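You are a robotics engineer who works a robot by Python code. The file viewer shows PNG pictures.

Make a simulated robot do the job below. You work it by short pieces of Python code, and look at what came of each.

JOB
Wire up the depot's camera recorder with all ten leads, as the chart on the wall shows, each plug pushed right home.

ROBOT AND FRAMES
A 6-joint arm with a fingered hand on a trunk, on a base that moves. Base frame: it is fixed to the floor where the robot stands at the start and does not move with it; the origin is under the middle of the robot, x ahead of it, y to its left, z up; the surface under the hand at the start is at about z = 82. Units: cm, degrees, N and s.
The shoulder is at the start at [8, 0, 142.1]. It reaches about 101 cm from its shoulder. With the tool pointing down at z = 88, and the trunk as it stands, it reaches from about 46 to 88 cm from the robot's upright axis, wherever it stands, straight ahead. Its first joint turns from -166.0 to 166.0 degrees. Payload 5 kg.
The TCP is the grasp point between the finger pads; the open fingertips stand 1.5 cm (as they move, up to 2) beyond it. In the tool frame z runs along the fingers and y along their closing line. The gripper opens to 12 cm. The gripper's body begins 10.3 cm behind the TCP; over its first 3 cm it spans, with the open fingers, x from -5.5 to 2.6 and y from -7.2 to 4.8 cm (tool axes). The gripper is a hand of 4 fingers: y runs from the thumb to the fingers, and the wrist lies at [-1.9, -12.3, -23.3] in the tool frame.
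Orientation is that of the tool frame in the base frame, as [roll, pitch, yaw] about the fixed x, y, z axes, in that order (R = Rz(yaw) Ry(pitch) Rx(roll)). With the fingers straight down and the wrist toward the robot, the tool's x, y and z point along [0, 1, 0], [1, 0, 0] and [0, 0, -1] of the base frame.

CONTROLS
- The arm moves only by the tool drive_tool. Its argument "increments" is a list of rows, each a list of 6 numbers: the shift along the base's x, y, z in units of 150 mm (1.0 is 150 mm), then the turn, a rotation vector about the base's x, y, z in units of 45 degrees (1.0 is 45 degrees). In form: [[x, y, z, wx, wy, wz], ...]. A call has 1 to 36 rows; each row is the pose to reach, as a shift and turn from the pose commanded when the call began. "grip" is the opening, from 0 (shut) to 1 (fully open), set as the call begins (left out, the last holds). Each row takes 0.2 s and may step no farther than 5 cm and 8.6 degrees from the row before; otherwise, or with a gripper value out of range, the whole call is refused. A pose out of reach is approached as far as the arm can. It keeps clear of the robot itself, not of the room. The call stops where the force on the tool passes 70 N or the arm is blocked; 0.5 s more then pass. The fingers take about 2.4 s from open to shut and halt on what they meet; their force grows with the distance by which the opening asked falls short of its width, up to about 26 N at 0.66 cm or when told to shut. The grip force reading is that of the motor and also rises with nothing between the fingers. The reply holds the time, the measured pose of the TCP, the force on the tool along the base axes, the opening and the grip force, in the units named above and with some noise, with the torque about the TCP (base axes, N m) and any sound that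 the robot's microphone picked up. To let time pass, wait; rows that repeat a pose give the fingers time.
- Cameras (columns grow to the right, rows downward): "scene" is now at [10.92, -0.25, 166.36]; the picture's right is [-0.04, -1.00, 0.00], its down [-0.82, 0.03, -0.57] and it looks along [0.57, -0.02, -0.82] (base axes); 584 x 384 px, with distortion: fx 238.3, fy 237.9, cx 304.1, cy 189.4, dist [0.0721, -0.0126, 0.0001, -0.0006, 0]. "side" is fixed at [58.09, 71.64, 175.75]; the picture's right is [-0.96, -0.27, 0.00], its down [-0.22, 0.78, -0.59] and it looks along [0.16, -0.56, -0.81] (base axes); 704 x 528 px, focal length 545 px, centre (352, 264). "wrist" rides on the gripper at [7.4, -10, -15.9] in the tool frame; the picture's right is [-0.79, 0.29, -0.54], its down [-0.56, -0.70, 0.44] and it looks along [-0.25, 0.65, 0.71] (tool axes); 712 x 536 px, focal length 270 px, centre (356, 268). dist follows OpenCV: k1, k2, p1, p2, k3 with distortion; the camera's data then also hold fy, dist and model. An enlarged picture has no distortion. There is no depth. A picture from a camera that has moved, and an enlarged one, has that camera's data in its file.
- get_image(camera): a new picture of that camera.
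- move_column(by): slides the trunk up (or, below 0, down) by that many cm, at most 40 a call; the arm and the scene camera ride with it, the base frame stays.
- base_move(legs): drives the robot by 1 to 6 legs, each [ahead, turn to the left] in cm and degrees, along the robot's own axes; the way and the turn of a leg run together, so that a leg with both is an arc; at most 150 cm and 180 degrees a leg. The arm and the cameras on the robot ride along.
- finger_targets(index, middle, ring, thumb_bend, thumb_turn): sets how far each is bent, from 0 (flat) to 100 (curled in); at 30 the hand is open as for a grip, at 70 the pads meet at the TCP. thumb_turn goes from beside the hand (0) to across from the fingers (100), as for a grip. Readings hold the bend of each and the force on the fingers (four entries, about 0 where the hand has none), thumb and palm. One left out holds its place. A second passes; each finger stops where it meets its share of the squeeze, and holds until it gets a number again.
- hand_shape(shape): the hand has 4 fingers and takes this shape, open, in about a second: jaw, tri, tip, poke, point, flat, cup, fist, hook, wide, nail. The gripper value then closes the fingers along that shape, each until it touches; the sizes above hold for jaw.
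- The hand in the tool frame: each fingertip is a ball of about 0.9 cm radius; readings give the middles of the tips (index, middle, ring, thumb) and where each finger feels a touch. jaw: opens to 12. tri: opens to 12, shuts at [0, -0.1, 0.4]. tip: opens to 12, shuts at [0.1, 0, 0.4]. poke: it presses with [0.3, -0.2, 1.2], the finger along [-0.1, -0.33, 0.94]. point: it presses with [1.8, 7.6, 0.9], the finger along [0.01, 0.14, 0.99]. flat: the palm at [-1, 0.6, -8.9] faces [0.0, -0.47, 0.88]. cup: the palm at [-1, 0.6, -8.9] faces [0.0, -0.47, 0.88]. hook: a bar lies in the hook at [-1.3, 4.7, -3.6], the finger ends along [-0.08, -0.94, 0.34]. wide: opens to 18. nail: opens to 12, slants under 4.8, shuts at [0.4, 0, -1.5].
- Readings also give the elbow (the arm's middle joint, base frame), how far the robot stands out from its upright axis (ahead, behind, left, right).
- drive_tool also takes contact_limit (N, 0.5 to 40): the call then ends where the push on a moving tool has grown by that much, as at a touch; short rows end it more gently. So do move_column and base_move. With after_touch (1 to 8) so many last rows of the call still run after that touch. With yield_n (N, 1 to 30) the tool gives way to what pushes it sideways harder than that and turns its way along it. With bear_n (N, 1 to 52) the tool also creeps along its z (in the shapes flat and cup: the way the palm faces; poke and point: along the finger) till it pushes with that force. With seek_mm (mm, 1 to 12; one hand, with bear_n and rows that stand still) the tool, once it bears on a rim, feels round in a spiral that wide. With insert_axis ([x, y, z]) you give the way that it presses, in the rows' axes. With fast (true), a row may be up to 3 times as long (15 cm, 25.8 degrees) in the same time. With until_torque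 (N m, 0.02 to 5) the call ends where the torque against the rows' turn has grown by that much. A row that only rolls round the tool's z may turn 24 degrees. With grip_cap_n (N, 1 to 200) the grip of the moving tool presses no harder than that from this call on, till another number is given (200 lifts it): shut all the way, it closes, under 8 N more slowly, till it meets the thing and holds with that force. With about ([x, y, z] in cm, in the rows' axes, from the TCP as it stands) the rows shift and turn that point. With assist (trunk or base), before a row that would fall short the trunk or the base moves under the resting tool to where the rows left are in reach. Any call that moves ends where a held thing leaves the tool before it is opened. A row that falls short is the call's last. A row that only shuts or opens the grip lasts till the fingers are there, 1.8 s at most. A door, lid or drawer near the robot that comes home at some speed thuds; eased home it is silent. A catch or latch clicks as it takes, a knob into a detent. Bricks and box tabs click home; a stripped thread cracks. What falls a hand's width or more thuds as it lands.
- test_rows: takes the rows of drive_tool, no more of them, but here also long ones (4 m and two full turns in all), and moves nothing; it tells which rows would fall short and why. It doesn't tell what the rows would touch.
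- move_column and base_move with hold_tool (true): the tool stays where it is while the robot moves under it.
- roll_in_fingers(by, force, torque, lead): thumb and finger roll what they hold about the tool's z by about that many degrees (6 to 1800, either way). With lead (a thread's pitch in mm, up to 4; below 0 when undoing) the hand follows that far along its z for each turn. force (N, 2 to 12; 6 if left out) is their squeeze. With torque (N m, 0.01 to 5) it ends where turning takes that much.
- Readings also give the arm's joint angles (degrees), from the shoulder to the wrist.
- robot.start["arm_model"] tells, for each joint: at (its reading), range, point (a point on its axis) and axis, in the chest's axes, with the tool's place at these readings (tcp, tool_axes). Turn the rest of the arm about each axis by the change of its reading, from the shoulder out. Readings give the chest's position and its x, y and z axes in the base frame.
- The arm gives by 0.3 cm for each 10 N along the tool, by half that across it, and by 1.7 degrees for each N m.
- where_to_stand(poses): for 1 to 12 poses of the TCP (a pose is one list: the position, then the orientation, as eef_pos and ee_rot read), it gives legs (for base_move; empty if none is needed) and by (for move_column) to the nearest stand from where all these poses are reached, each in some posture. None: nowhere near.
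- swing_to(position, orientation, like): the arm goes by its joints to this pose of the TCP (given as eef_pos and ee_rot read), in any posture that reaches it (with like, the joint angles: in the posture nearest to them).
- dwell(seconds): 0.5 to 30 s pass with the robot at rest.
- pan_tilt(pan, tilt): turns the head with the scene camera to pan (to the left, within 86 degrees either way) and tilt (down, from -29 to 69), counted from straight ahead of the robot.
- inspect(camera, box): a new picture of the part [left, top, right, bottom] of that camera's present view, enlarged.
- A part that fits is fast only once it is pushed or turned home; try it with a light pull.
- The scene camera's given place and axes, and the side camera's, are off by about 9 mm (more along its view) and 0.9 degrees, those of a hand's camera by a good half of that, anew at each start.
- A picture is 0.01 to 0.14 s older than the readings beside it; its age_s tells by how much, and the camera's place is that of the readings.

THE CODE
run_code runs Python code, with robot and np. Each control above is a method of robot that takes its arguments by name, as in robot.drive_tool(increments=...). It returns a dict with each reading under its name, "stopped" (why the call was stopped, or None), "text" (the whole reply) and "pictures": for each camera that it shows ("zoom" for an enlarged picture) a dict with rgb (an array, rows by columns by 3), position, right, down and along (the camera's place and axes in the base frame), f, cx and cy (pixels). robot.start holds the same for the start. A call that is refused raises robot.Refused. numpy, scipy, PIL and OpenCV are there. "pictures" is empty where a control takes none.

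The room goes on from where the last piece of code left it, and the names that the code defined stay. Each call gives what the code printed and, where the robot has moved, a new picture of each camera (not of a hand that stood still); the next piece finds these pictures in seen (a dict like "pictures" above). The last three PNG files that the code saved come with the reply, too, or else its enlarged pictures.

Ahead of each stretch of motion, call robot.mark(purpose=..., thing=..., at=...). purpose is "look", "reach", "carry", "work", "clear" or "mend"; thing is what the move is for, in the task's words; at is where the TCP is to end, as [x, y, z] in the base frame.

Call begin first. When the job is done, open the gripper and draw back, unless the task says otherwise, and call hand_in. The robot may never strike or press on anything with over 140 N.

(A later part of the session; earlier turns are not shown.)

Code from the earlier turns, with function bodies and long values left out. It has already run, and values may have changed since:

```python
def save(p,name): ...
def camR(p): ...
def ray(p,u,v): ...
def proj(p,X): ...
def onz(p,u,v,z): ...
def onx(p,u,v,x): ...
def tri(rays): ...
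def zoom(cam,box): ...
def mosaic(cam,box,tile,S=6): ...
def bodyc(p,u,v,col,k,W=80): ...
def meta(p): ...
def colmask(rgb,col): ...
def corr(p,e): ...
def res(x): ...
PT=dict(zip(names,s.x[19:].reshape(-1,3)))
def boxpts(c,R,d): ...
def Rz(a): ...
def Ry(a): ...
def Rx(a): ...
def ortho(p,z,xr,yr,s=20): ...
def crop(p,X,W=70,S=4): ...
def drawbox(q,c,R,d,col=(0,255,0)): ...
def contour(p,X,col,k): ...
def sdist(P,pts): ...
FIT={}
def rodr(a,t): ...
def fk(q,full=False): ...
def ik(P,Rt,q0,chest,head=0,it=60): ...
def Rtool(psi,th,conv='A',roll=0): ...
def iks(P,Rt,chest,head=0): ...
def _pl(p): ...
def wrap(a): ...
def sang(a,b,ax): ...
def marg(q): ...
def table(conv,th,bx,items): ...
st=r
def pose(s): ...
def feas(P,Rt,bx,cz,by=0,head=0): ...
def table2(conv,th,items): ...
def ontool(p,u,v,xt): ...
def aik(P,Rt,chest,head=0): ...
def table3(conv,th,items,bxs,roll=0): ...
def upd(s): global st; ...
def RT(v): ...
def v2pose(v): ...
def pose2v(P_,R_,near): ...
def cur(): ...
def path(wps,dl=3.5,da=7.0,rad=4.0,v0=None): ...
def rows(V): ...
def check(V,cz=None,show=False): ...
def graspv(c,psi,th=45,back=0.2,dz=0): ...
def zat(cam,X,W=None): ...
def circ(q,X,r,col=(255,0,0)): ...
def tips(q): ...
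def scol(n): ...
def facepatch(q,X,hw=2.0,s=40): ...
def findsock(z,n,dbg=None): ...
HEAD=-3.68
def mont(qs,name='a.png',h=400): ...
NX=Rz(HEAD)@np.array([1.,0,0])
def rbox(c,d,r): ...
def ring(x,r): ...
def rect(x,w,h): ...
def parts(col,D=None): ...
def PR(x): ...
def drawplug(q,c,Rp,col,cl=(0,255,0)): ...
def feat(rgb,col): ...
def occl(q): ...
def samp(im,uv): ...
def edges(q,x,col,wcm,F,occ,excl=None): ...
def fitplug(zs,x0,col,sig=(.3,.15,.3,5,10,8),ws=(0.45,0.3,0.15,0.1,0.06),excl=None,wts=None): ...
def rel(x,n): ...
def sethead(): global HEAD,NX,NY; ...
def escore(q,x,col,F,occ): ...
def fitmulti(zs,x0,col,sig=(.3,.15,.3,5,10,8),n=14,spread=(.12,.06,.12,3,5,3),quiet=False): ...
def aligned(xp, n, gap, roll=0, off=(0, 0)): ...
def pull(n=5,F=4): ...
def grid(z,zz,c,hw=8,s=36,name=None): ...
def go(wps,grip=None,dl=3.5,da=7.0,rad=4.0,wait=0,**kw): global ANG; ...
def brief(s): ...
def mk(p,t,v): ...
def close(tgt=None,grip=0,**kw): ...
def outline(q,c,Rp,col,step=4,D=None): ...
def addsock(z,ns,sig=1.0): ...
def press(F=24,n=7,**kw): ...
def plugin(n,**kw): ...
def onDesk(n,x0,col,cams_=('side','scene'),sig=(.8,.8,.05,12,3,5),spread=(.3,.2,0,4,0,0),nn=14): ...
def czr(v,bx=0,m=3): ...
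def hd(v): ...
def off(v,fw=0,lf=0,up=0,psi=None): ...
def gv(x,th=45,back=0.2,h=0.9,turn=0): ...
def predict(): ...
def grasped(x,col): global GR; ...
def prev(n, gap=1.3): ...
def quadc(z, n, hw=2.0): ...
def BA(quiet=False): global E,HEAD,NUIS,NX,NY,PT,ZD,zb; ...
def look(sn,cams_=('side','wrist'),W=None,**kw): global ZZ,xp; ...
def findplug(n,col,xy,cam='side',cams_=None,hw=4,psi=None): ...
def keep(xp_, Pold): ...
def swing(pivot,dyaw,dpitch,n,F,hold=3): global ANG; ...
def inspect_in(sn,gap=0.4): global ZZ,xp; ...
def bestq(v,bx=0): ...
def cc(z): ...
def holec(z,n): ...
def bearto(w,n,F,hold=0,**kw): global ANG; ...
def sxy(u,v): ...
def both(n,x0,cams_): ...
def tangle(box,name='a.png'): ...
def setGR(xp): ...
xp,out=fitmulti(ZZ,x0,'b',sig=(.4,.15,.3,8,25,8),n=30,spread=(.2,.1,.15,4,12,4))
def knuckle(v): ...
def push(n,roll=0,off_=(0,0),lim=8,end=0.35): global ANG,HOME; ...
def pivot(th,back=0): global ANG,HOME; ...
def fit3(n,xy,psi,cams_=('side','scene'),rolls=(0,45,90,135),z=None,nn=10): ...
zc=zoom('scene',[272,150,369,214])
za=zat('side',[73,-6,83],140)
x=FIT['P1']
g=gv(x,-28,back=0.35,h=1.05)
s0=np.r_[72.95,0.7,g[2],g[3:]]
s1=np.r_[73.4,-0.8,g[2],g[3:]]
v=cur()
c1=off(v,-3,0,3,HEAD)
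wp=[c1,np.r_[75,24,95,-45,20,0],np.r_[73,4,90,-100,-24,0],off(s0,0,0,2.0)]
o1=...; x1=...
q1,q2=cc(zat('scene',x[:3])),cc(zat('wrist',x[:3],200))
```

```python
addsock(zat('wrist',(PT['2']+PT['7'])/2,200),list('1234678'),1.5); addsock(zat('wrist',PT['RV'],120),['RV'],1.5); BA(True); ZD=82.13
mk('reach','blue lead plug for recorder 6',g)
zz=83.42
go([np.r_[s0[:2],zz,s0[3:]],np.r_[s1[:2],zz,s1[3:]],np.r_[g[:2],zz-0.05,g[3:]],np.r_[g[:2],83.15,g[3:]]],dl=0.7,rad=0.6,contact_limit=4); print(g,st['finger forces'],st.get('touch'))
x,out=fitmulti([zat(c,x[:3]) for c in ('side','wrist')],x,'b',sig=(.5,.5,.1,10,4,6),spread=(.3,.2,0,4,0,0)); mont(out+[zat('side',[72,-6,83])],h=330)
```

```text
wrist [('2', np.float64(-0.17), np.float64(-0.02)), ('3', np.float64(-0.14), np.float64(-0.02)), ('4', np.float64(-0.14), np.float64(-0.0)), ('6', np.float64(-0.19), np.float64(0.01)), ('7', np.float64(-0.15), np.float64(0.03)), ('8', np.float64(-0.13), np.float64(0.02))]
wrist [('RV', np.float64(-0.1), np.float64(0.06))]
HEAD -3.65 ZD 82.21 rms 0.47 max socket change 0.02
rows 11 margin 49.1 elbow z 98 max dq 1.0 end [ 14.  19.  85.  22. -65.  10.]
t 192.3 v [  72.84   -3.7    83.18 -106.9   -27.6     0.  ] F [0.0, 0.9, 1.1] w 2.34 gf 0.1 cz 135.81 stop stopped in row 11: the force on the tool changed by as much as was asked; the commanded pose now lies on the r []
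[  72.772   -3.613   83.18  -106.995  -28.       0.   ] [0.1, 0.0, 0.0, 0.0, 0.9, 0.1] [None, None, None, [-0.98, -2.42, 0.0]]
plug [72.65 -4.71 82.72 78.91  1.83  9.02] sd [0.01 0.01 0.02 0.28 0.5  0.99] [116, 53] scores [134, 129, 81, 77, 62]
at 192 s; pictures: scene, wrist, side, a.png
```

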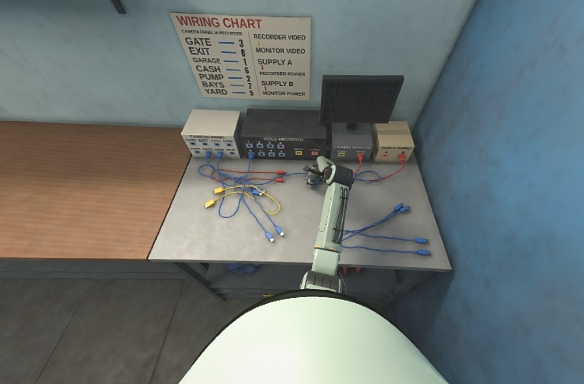

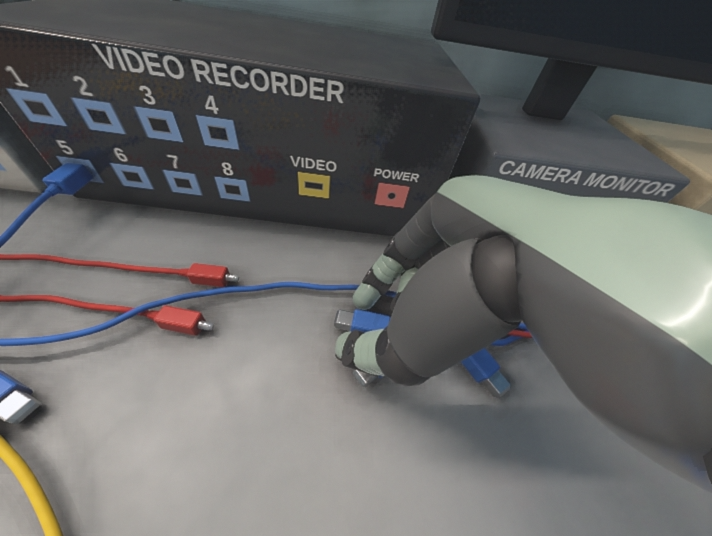

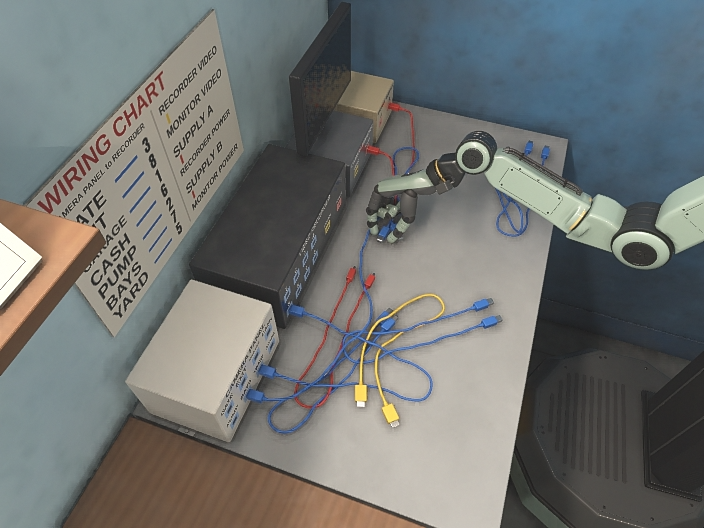

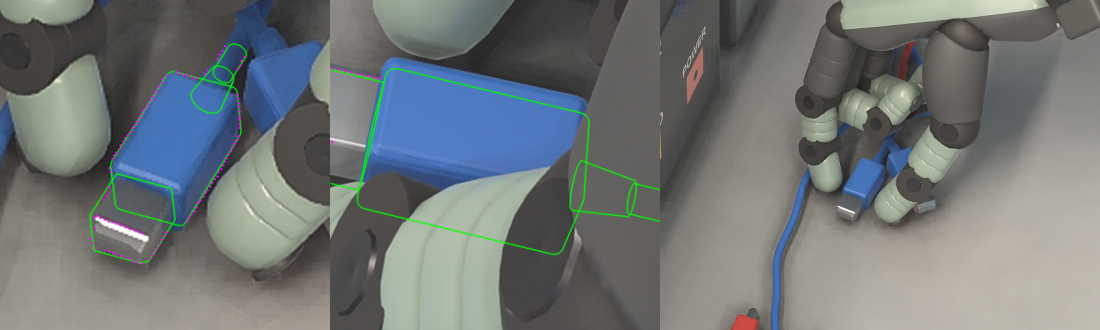

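```python
g=gv(np.r_[72.68,-4.75,0,78],-28,back=0.45,h=1.17); v=cur()
go([v+[-0.15,0,0.1,2,0,0],g],dl=0.5,rad=0.3,grip=0.33,wait=1,contact_limit=4); print(g,st['finger forces'],st.get('touch'))
x,out=fitmulti([zat(c,x[:3]) for c in ('side','wrist')],x,'b',sig=(.5,.5,.1,10,4,6),spread=(.4,.2,0,4,0,0)); mont(out+[zat('side',[72,-6,83])],h=330)
```

```text
rows 7 margin 47.8 elbow z 99 max dq 2.0 end [ 17.  21.  83.  27. -67.   2.]
t 194.3 v [  72.69   -4.95   83.29 -102.01  -28.1    -0.18] F [-0.2, 1.5, 0.5] w 3.86 gf 0.1 cz 135.81 stop  []
[  72.586   -5.19    83.3   -102.     -28.       0.   ] [0.0, 0.0, 0.0, 0.1, 0.6, 0.0] [None, None, None, [-0.8, -3.06, -0.5]]
plug [72.58 -4.77 83.05 82.78 -6.01 -3.03] sd [0.01 0.01 0.02 0.32 0.65 1.27] [108, 125] scores [190, 179, 178, 178, 178]
at 194 s; pictures: scene, wrist, side, a.png
```

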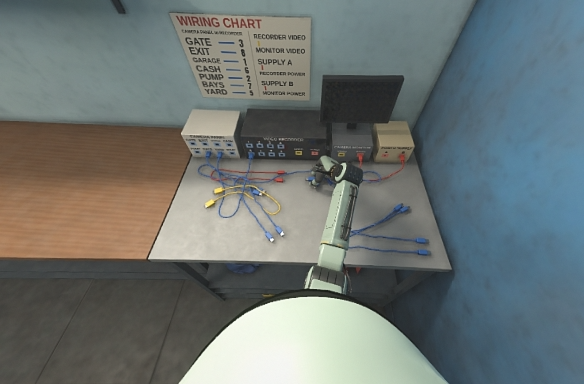

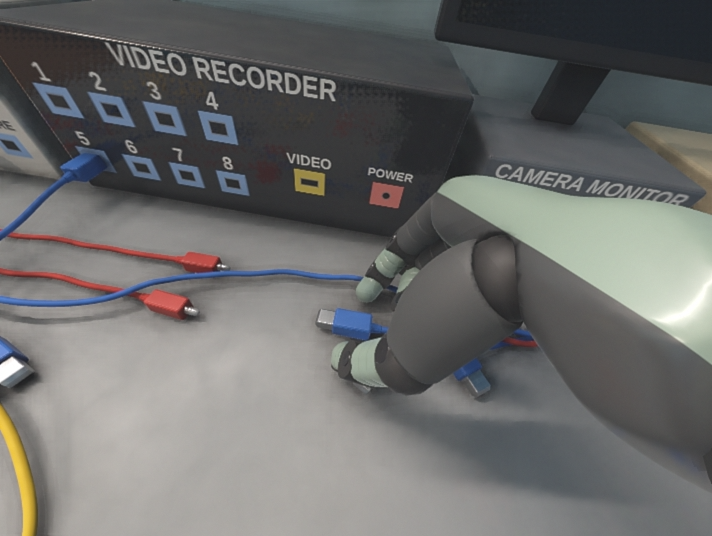

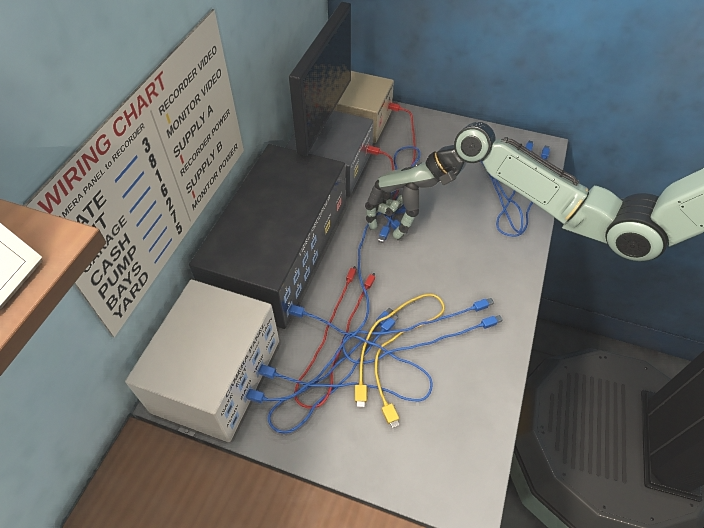

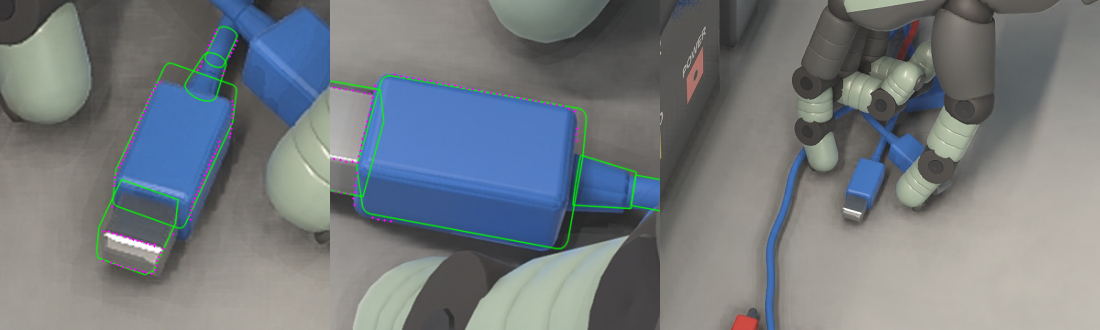

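```python
close(); grasped(np.r_[72.62,-4.6,0],'b')
v=cur(); mk('carry','blue lead plug to recorder 6',np.r_[PT['6']-4*NX,HEAD-180,-28,0])
go([v+[0,2.5,2.5,0,0,0],np.r_[70.5,8,90,-95,-28,0],np.r_[69,16,91,-92,-28,0]],dl=1.6)
a=zoom('side',[340,133,457,253]); b=zoom('scene',[295,150,392,214]); mont([a,b],h=480)
```

```text
t 196.3 v [  72.68   -4.98   83.29 -102.01  -28.     -0.18] F [0.8, 0.3, -0.4] w 0.91 gf 26.4 cz 135.81 stop  ['mean force: [-0.37, 0.35, 0.05]']
[23.6, 0.0, 0.0, 0.0, 23.8, 0.0] [0.22, 1.1, 0.44] [-0.1, -1.77, 0.28]
{'th': np.float64(-28.000154117058443), 'a': array([0.883, 0.   , 0.469]), 'back': 0.36271208050177817, 'h': np.float64(0.5055390132570068), 'col': 'b'} [72.369 -4.602 82.856 85.097 -0.    -0.002]
rows 17 margin 38.4 elbow z 98 max dq 2.0 end [ -4.  18. 100.  18. -77.  18.]
t 200.3 v [ 68.9   16.01  91.   -91.79 -28.     0.18] F [-0.2, -0.5, -0.8] w 0.82 gf 26.0 cz 135.81 stop  []
at 201 s; pictures: scene, wrist, side, a.png
```

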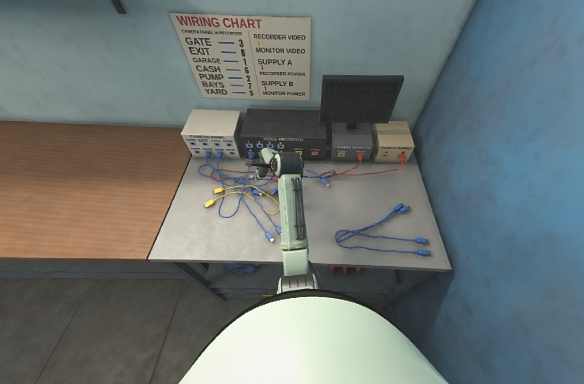

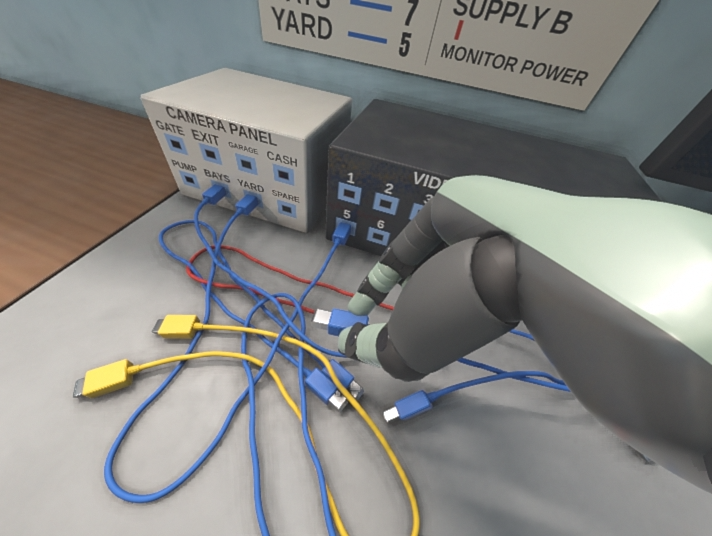

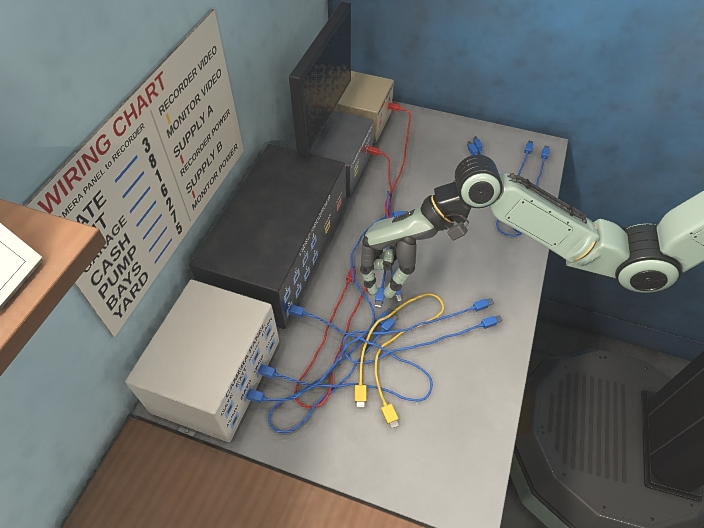

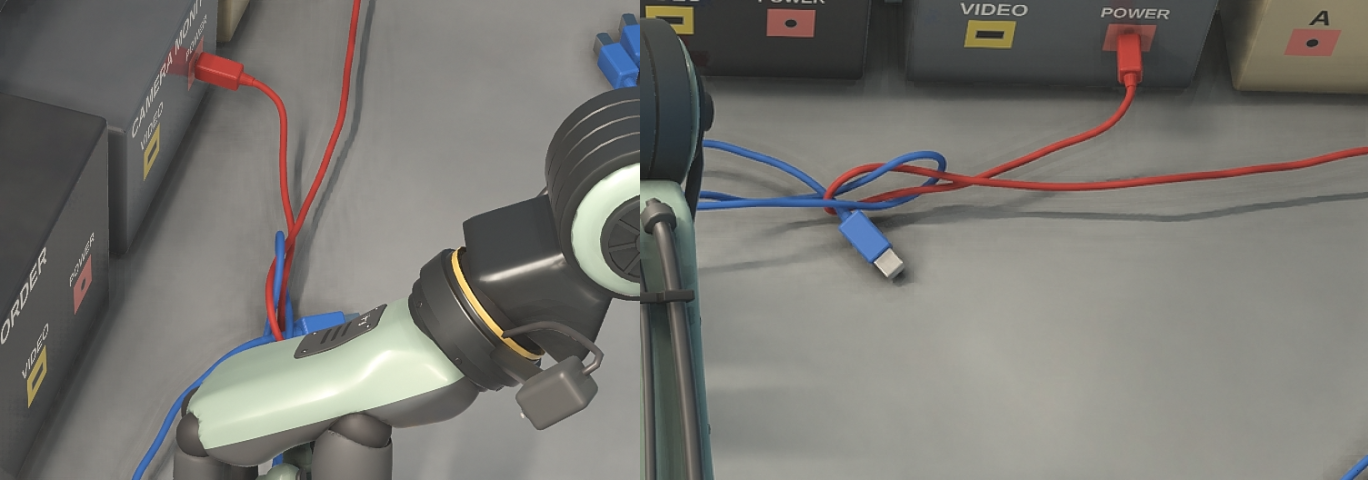

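```python
go([np.r_[66,44,92,-90,-28,0]],dl=1.5,contact_limit=3)
a=zoom('side',[340,150,440,250]); b=zoom('scene',[290,152,370,205]); mont([a,b],h=480)
```

```text
rows 21 margin 38.6 elbow z 98 max dq 2.0 end [-34.  28.  86.  -2. -69.  44.]
t 207.7 v [ 68.15  24.24  91.26 -91.29 -27.8    0.18] F [0.6, -2.4, -0.5] w 0.79 gf 26.4 cz 135.81 stop stopped in row 8: the force on the tool changed by as much as was asked; the commanded pose now lies on the ro []
at 208 s; pictures: scene, wrist, side, a.png
```

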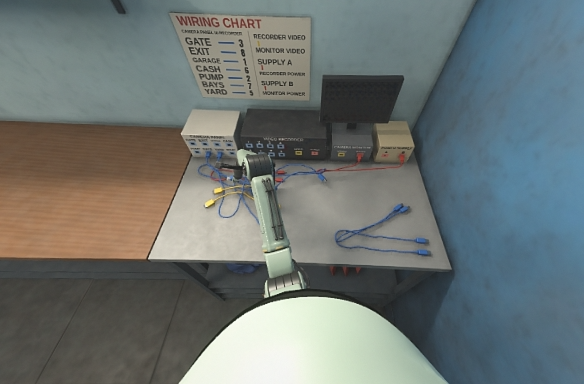

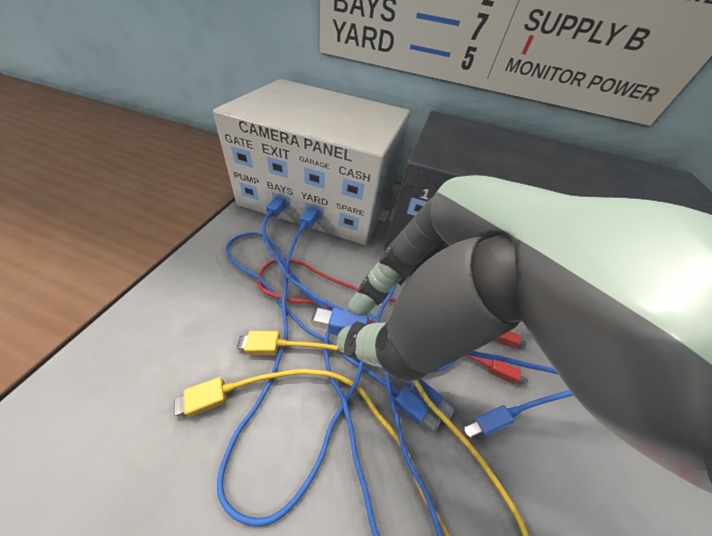

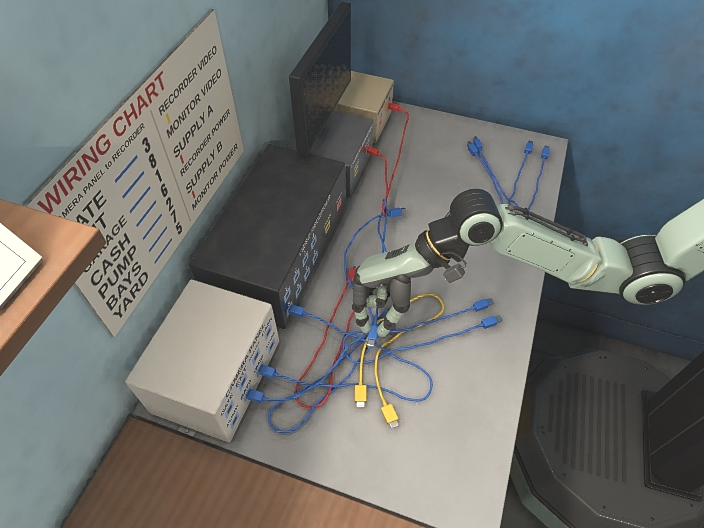

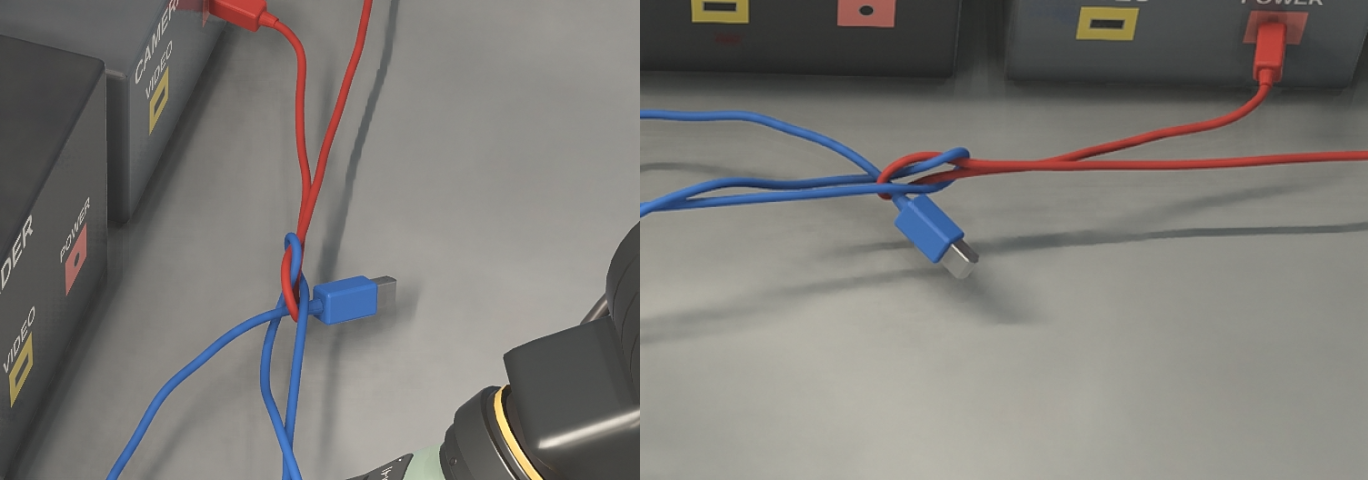

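```python
import inspect as _i
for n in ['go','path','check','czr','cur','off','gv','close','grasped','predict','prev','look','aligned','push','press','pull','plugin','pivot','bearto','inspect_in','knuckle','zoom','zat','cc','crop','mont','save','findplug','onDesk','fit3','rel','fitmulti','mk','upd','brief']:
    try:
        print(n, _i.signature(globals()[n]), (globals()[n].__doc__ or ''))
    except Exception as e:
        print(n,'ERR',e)
print(cur())
from PIL import Image
for c in ['scene','side','wrist']:
    r=robot.get_image(camera=c)
    im=r['pictures'][c]['rgb']
    Image.fromarray(np.asarray(im).astype(np.uint8)).resize((im.shape[1]*2,im.shape[0]*2),Image.LANCZOS).save(f'/tmp/{c}.png')
```

```text
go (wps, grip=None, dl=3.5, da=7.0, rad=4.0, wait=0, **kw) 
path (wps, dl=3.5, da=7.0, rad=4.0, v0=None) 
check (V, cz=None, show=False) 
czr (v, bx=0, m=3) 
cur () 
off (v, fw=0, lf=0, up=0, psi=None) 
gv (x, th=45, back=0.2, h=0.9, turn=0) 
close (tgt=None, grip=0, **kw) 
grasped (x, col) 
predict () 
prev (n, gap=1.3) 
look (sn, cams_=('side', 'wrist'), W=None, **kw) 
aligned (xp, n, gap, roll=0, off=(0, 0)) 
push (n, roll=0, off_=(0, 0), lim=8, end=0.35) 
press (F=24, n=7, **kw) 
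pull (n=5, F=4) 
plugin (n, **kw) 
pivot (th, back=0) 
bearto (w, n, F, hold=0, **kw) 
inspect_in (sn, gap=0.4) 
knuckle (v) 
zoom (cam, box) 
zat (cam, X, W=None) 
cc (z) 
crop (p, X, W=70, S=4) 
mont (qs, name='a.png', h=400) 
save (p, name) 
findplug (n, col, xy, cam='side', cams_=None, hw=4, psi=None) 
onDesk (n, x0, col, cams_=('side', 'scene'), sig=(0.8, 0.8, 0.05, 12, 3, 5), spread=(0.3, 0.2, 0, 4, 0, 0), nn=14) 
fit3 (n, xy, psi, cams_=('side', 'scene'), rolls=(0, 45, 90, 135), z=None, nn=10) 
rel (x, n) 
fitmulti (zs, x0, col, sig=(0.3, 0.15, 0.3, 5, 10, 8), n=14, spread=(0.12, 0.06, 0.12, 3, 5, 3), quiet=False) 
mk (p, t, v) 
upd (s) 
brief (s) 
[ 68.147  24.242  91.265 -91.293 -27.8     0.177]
at 208 s; pictures: scene.png, side.png, wrist.png
```

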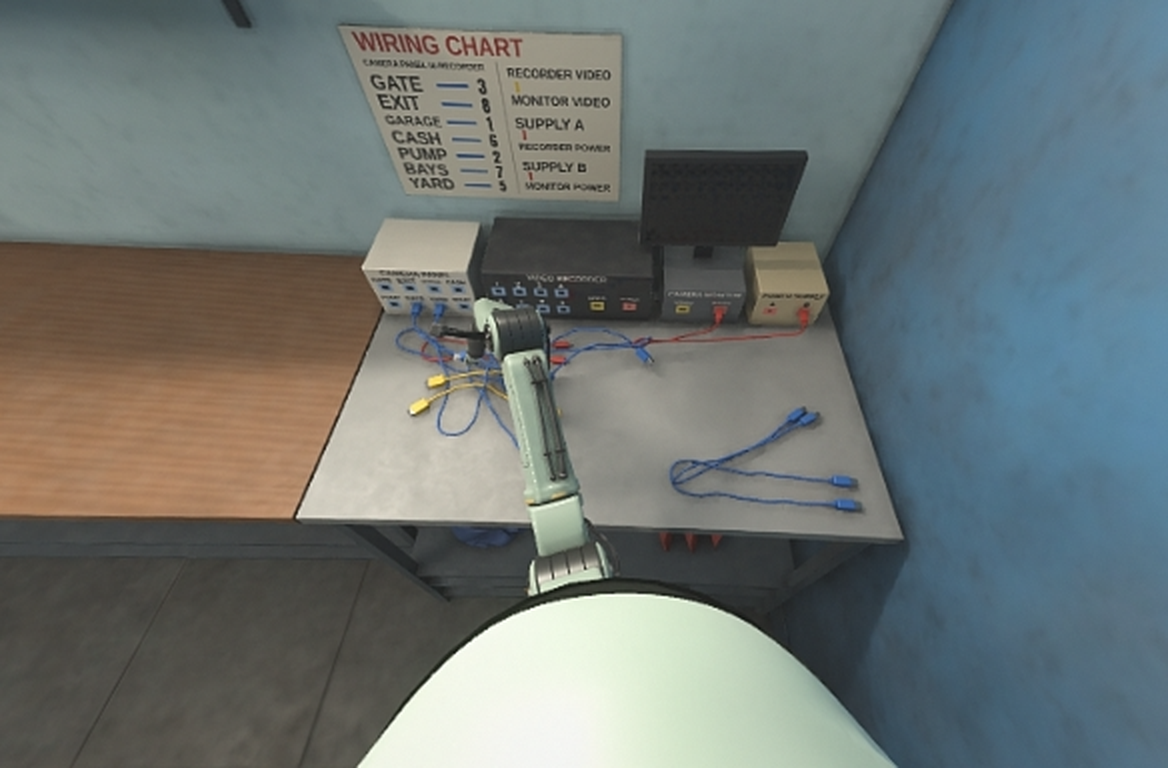

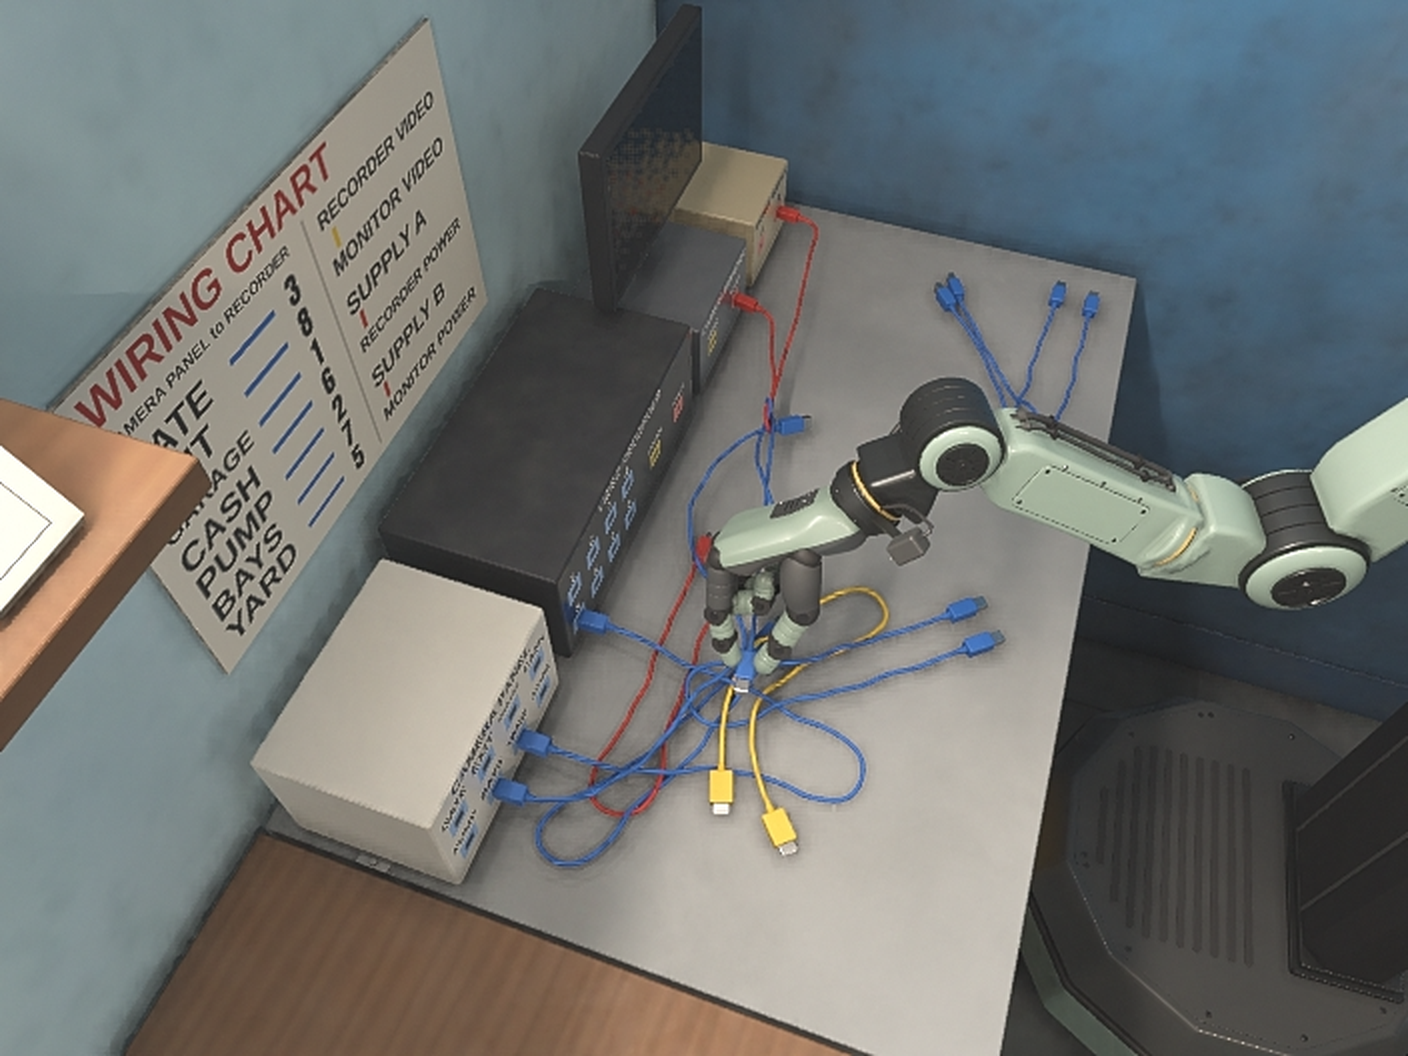

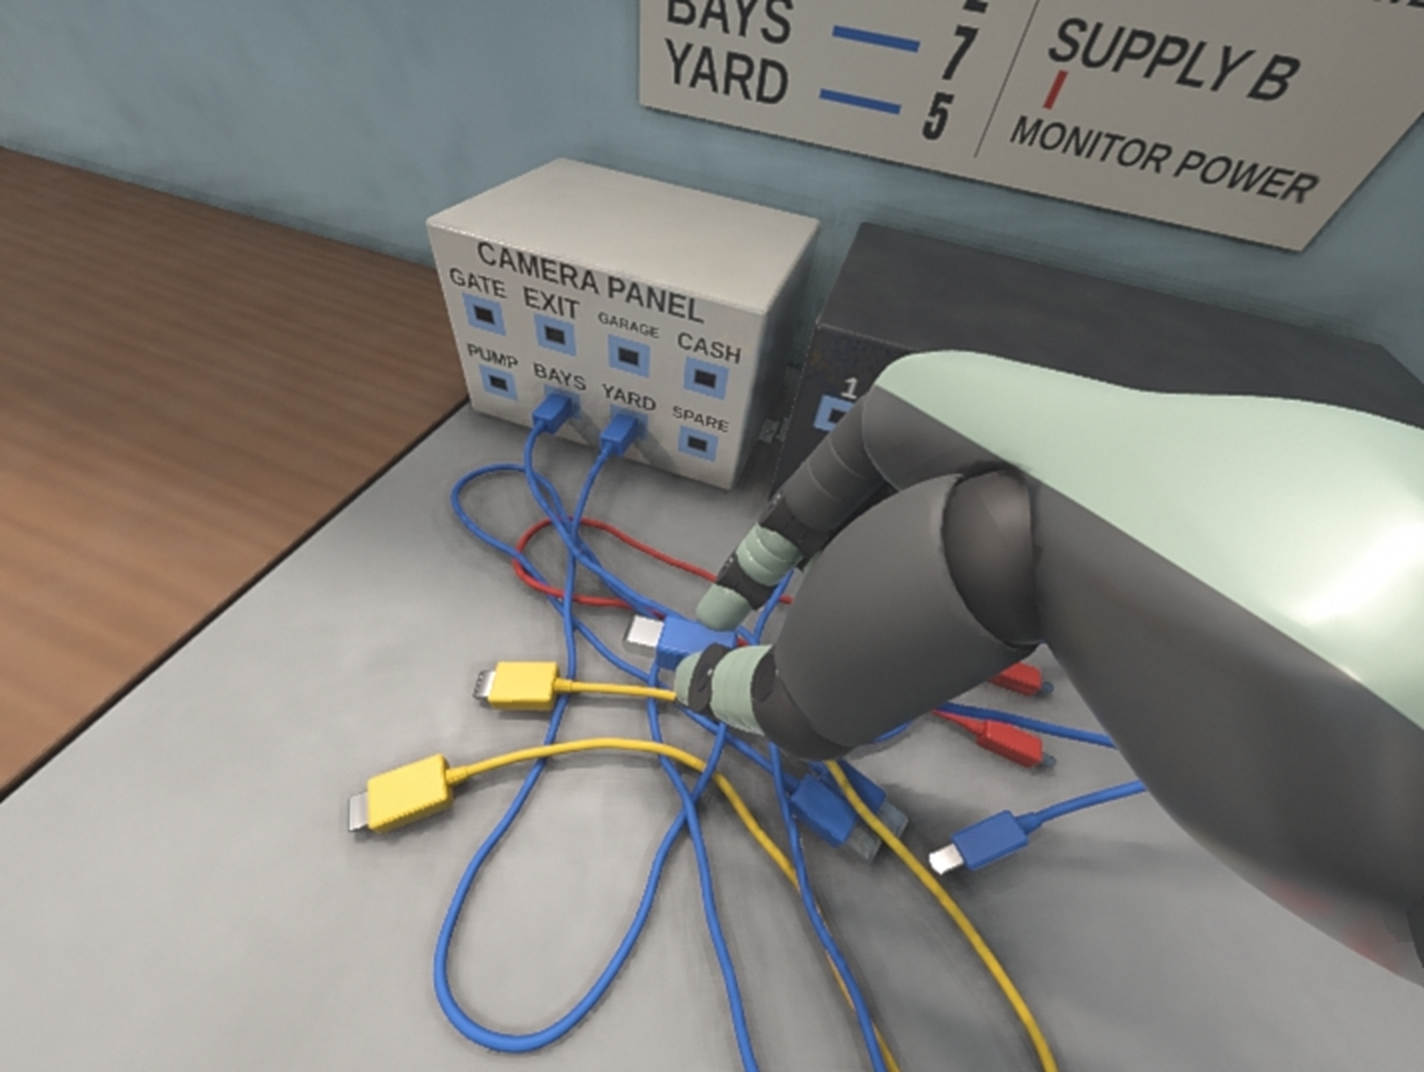

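```python
def Z(cam,box,name):
    r=robot.inspect(camera=cam,box=box)
    p=r['pictures']['zoom']
    Image.fromarray(np.asarray(p['rgb']).astype(np.uint8)).save('/tmp/'+name)
    return p
p1=Z('side',[355,180,425,250],'z1.png')
p2=Z('scene',[290,150,360,200],'z2.png')
p3=Z('side',[310,90,450,300],'z3.png')
print(st.keys() if isinstance(st,dict) else type(st))
```

```text
dict_keys(['stopped', 'text', 'time_s', 'eef_pos', 'ee_rot', 'wrist_force', 'ft_torque', 'width', 'grip_force', 'shape', 'bend', 'finger forces', 'fingertips', 'touch', 'joint angles', 'elbow', "joints allow a turn about the tool's z of", 'trunk travel left (down, up)', 'robot x, y, heading', 'stands out', 'chest position', 'chest axes', 'head pan, tilt', 'stopped in row 8', 'pictures'])
at 208 s; pictures: z1.png, z2.png, z3.png
```

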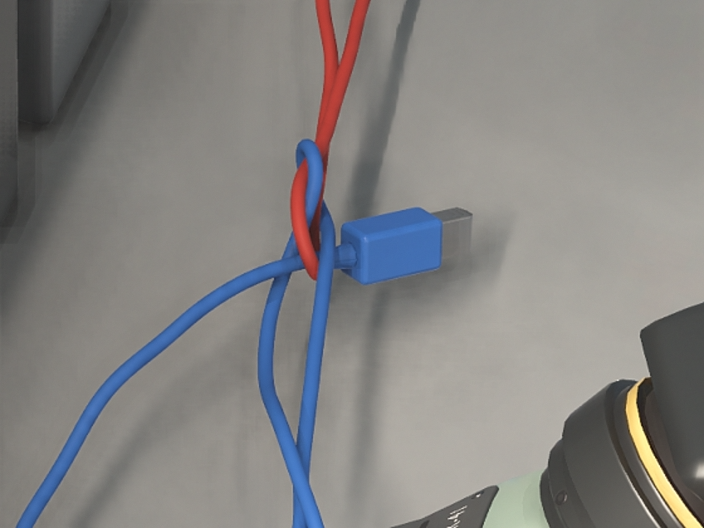

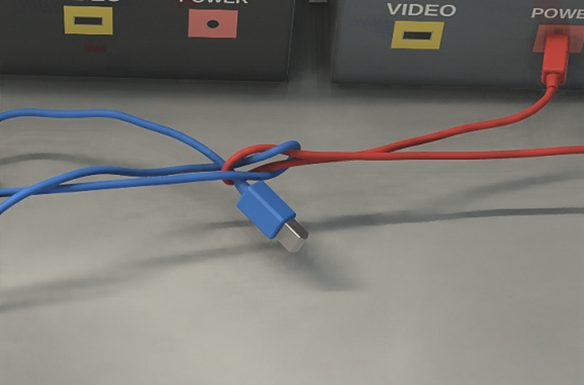

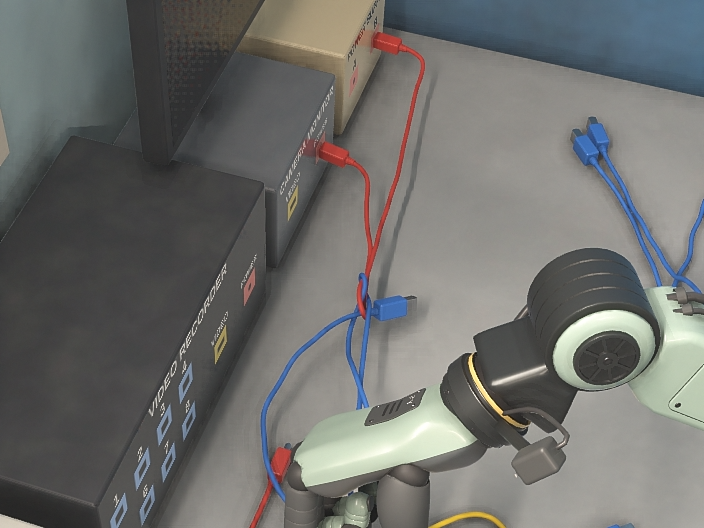

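```python
p1=Z('wrist',[215,205,355,335],'z1.png')
p2=Z('side',[255,335,385,440],'z2.png')
p3=Z('wrist',[300,290,500,450],'z3.png')
```

```text
at 208 s; pictures: z1.png, z2.png, z3.png
```

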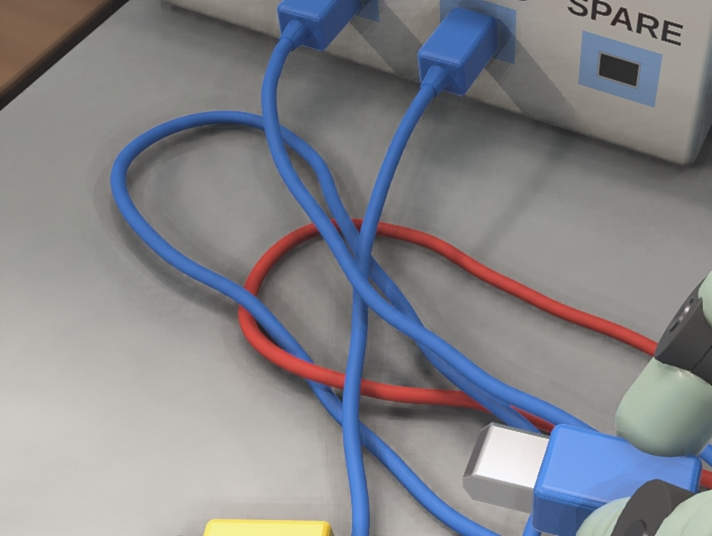

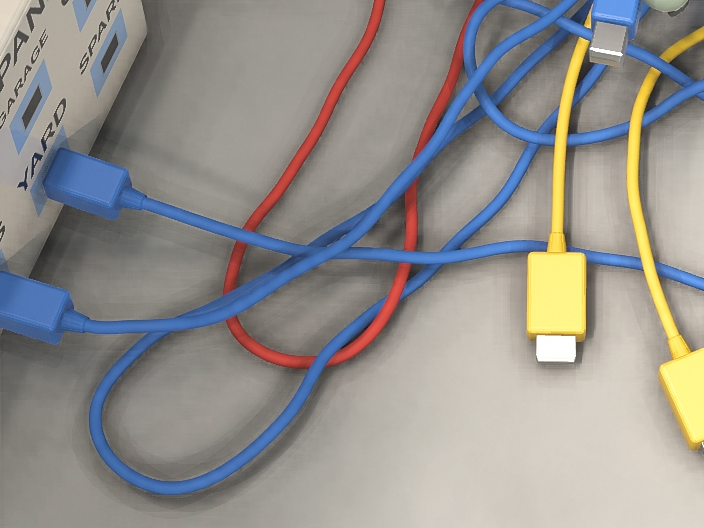

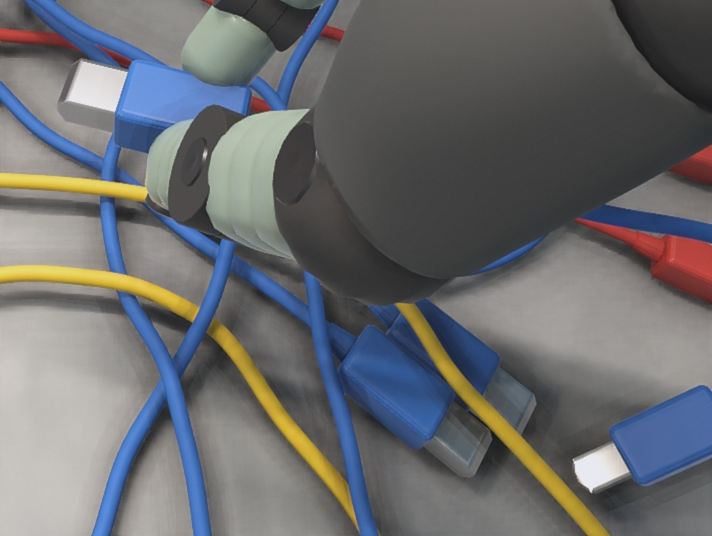

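```python
print(GR, predict(), st['chest position'], st['trunk travel left (down, up)'])
for s in ['6','8']:
    v=prev(s); print(s,v.round(2),czr(v)); w=v.copy(); w[:3]+=2.6*NX; print(czr(w),knuckle(w)); w[4]=-56; print(czr(w),knuckle(w))
look('6')
```

```text
{'th': np.float64(-28.000154117058443), 'a': array([0.883, 0.   , 0.469]), 'back': 0.36271208050177817, 'h': np.float64(0.5055390132570068), 'col': 'b'} [67.83  24.625 90.845 93.298 -0.186  0.183] [0.07, -0.11, 135.81] [-63.7, 20.3]
6 [  80.44   16.75   85.99 -188.25  -28.      0.34] (111, 136)
(106, 130) 7.497629958984851
(121, 135) 7.2030623115887
8 [  79.87    7.97   85.99 -188.25  -28.      0.34] (118, 143)
(114, 139) 7.497629958984855
(125, 140) 7.203062311588703
plug [67.82 24.76 91.05 91.12 -5.84  4.87] sd [0.01 0.01 0.03 0.3  0.71 0.87] [72, 119] scores [145, 144, 144, 143, 143]
6 tip rel [-17.81   9.65   5.19] body front rel [-17.7    8.28   5.34] ang [94.8 -5.8  4.9]
vs predicted [0.13 0.   0.21] [-2.2 -5.7  4.7]
at 208 s; pictures: a.png
```

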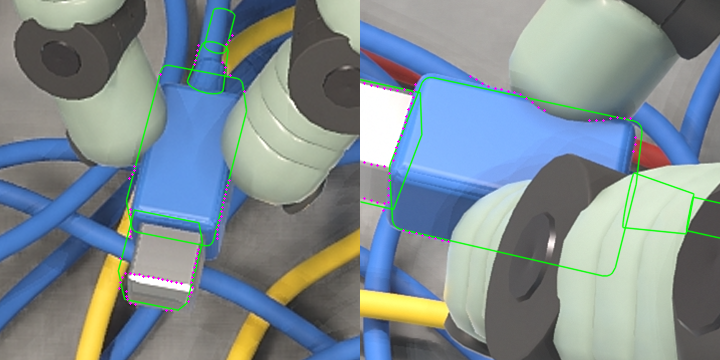

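```python
setGR(xp)
v=prev('6',1.2); print(v)
mk('carry','blue plug to recorder 6',v)
dz=7.0
go([v+[0,0,dz,0,0,0]],contact_limit=None) if False else go([v+[0,0,dz,0,0,0]])
upd(robot.move_column(by=-dz)); brief(st)
look('6')
```

```text
in hand [ 0.52  0.   -0.25] theta_eff 33.6
[  80.387   16.752   85.734 -188.259  -33.637   -0.11 ]
rows 16 margin 21.1 elbow z 99 max dq 8.0 end [-28.  48.  48. -48. -94. 133.]
t 211.7 v [  80.25   16.78   92.77 -188.19  -33.8    -0.17] F [0.0, 0.1, -1.3] w 0.81 gf 25.9 cz 135.81 stop  []
t 213.1 v [  80.27   16.87   85.91 -188.13  -33.8    -0.25] F [-0.1, -0.2, -0.6] w 0.81 gf 25.8 cz 128.83 stop  []
plug [80.78 17.24 85.79 -1.51  8.74  1.32] sd [0.03 0.07 0.11 0.92 1.46 1.01] [21, 122] scores [128, 127, 127, 127, 127]
6 tip rel [-1.42  0.32  0.64] body front rel [-2.78  0.27  0.43] ang [2.1 8.7 1.3]
vs predicted [-0.03  0.08  0.01] [ 1.   8.5 -0. ]
at 213 s; pictures: scene, wrist, side, a.png
```

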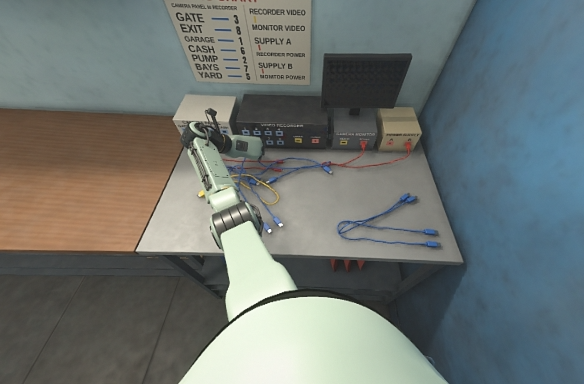

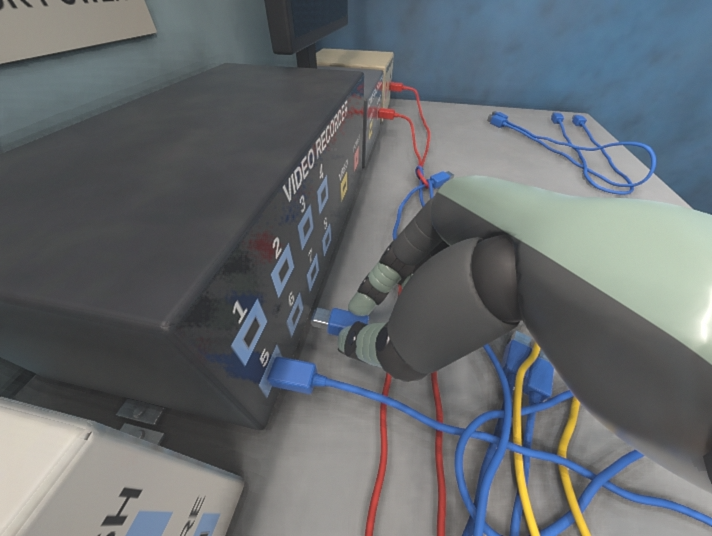

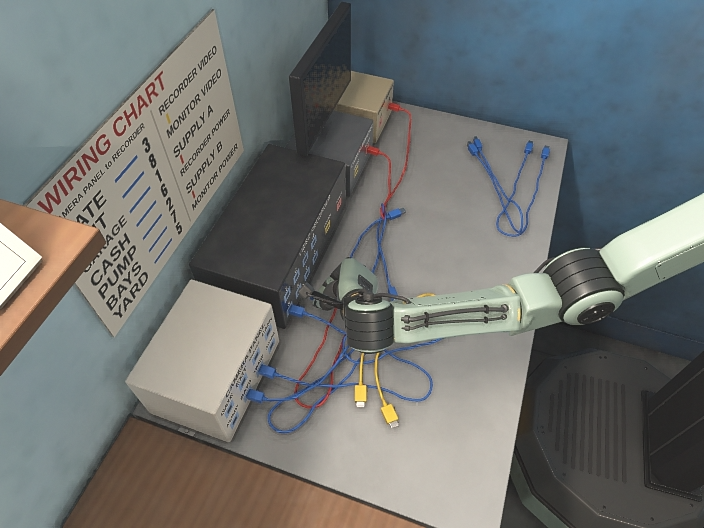

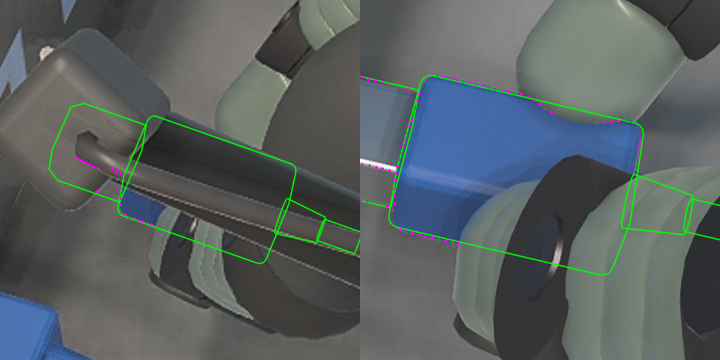

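```python
x0=predict(); x0[3]=wrap(x0[3])
ZZ=[zat('wrist',x0[:3]+1.0*NX,W=130),zat('scene',x0[:3]+1.5*NX,W=60)]
xp,out=fitmulti(ZZ[:1],x0,'b',sig=(.3,.06,.25,3,8,4)); rel(xp,'6'); print((Rz(x0[3]).T@(xp-x0)[:3]).round(2),(xp-x0)[3:].round(1))
q=cc(ZZ[1]); drawplug(q,xp,'b') if False else None
mont(out+[q],h=450)
```

```text
plug [80.84 17.35 85.93 -1.92  9.97  0.4 ] sd [0.03 0.06 0.1  1.21 2.09 1.1 ] [111] scores [68, 68, 68, 68, 68]
6 tip rel [-1.38  0.42  0.84] body front rel [-2.74  0.38  0.6 ] ang [ 1.7 10.   0.4]
[0.02 0.19 0.16] [ 0.6  9.7 -1. ]
at 213 s; pictures: a.png
```

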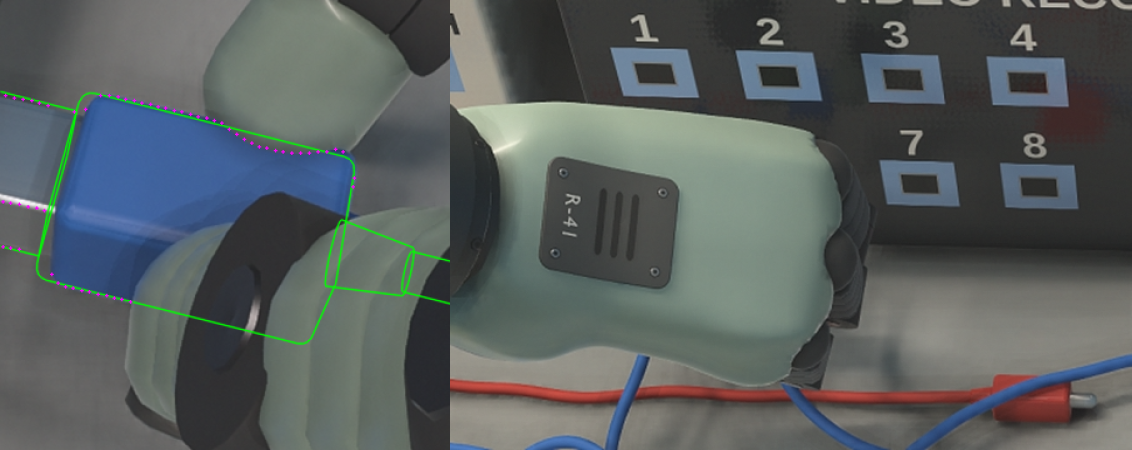

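```python
q=cc(ZZ[0]); outs=[]
xs=[x0,xp,x0+[0,0,0,0,5,0]]
for xx in xs:
    k=crop(q,x0[:3]+1.2*NX,260,1.0); drawplug(k,*PR(xx),'b'); circ(k,PT['6'],0.05,(255,0,0)); outs.append(k)
mont(outs,h=520)
```

```text
at 213 s; pictures: a.png
```

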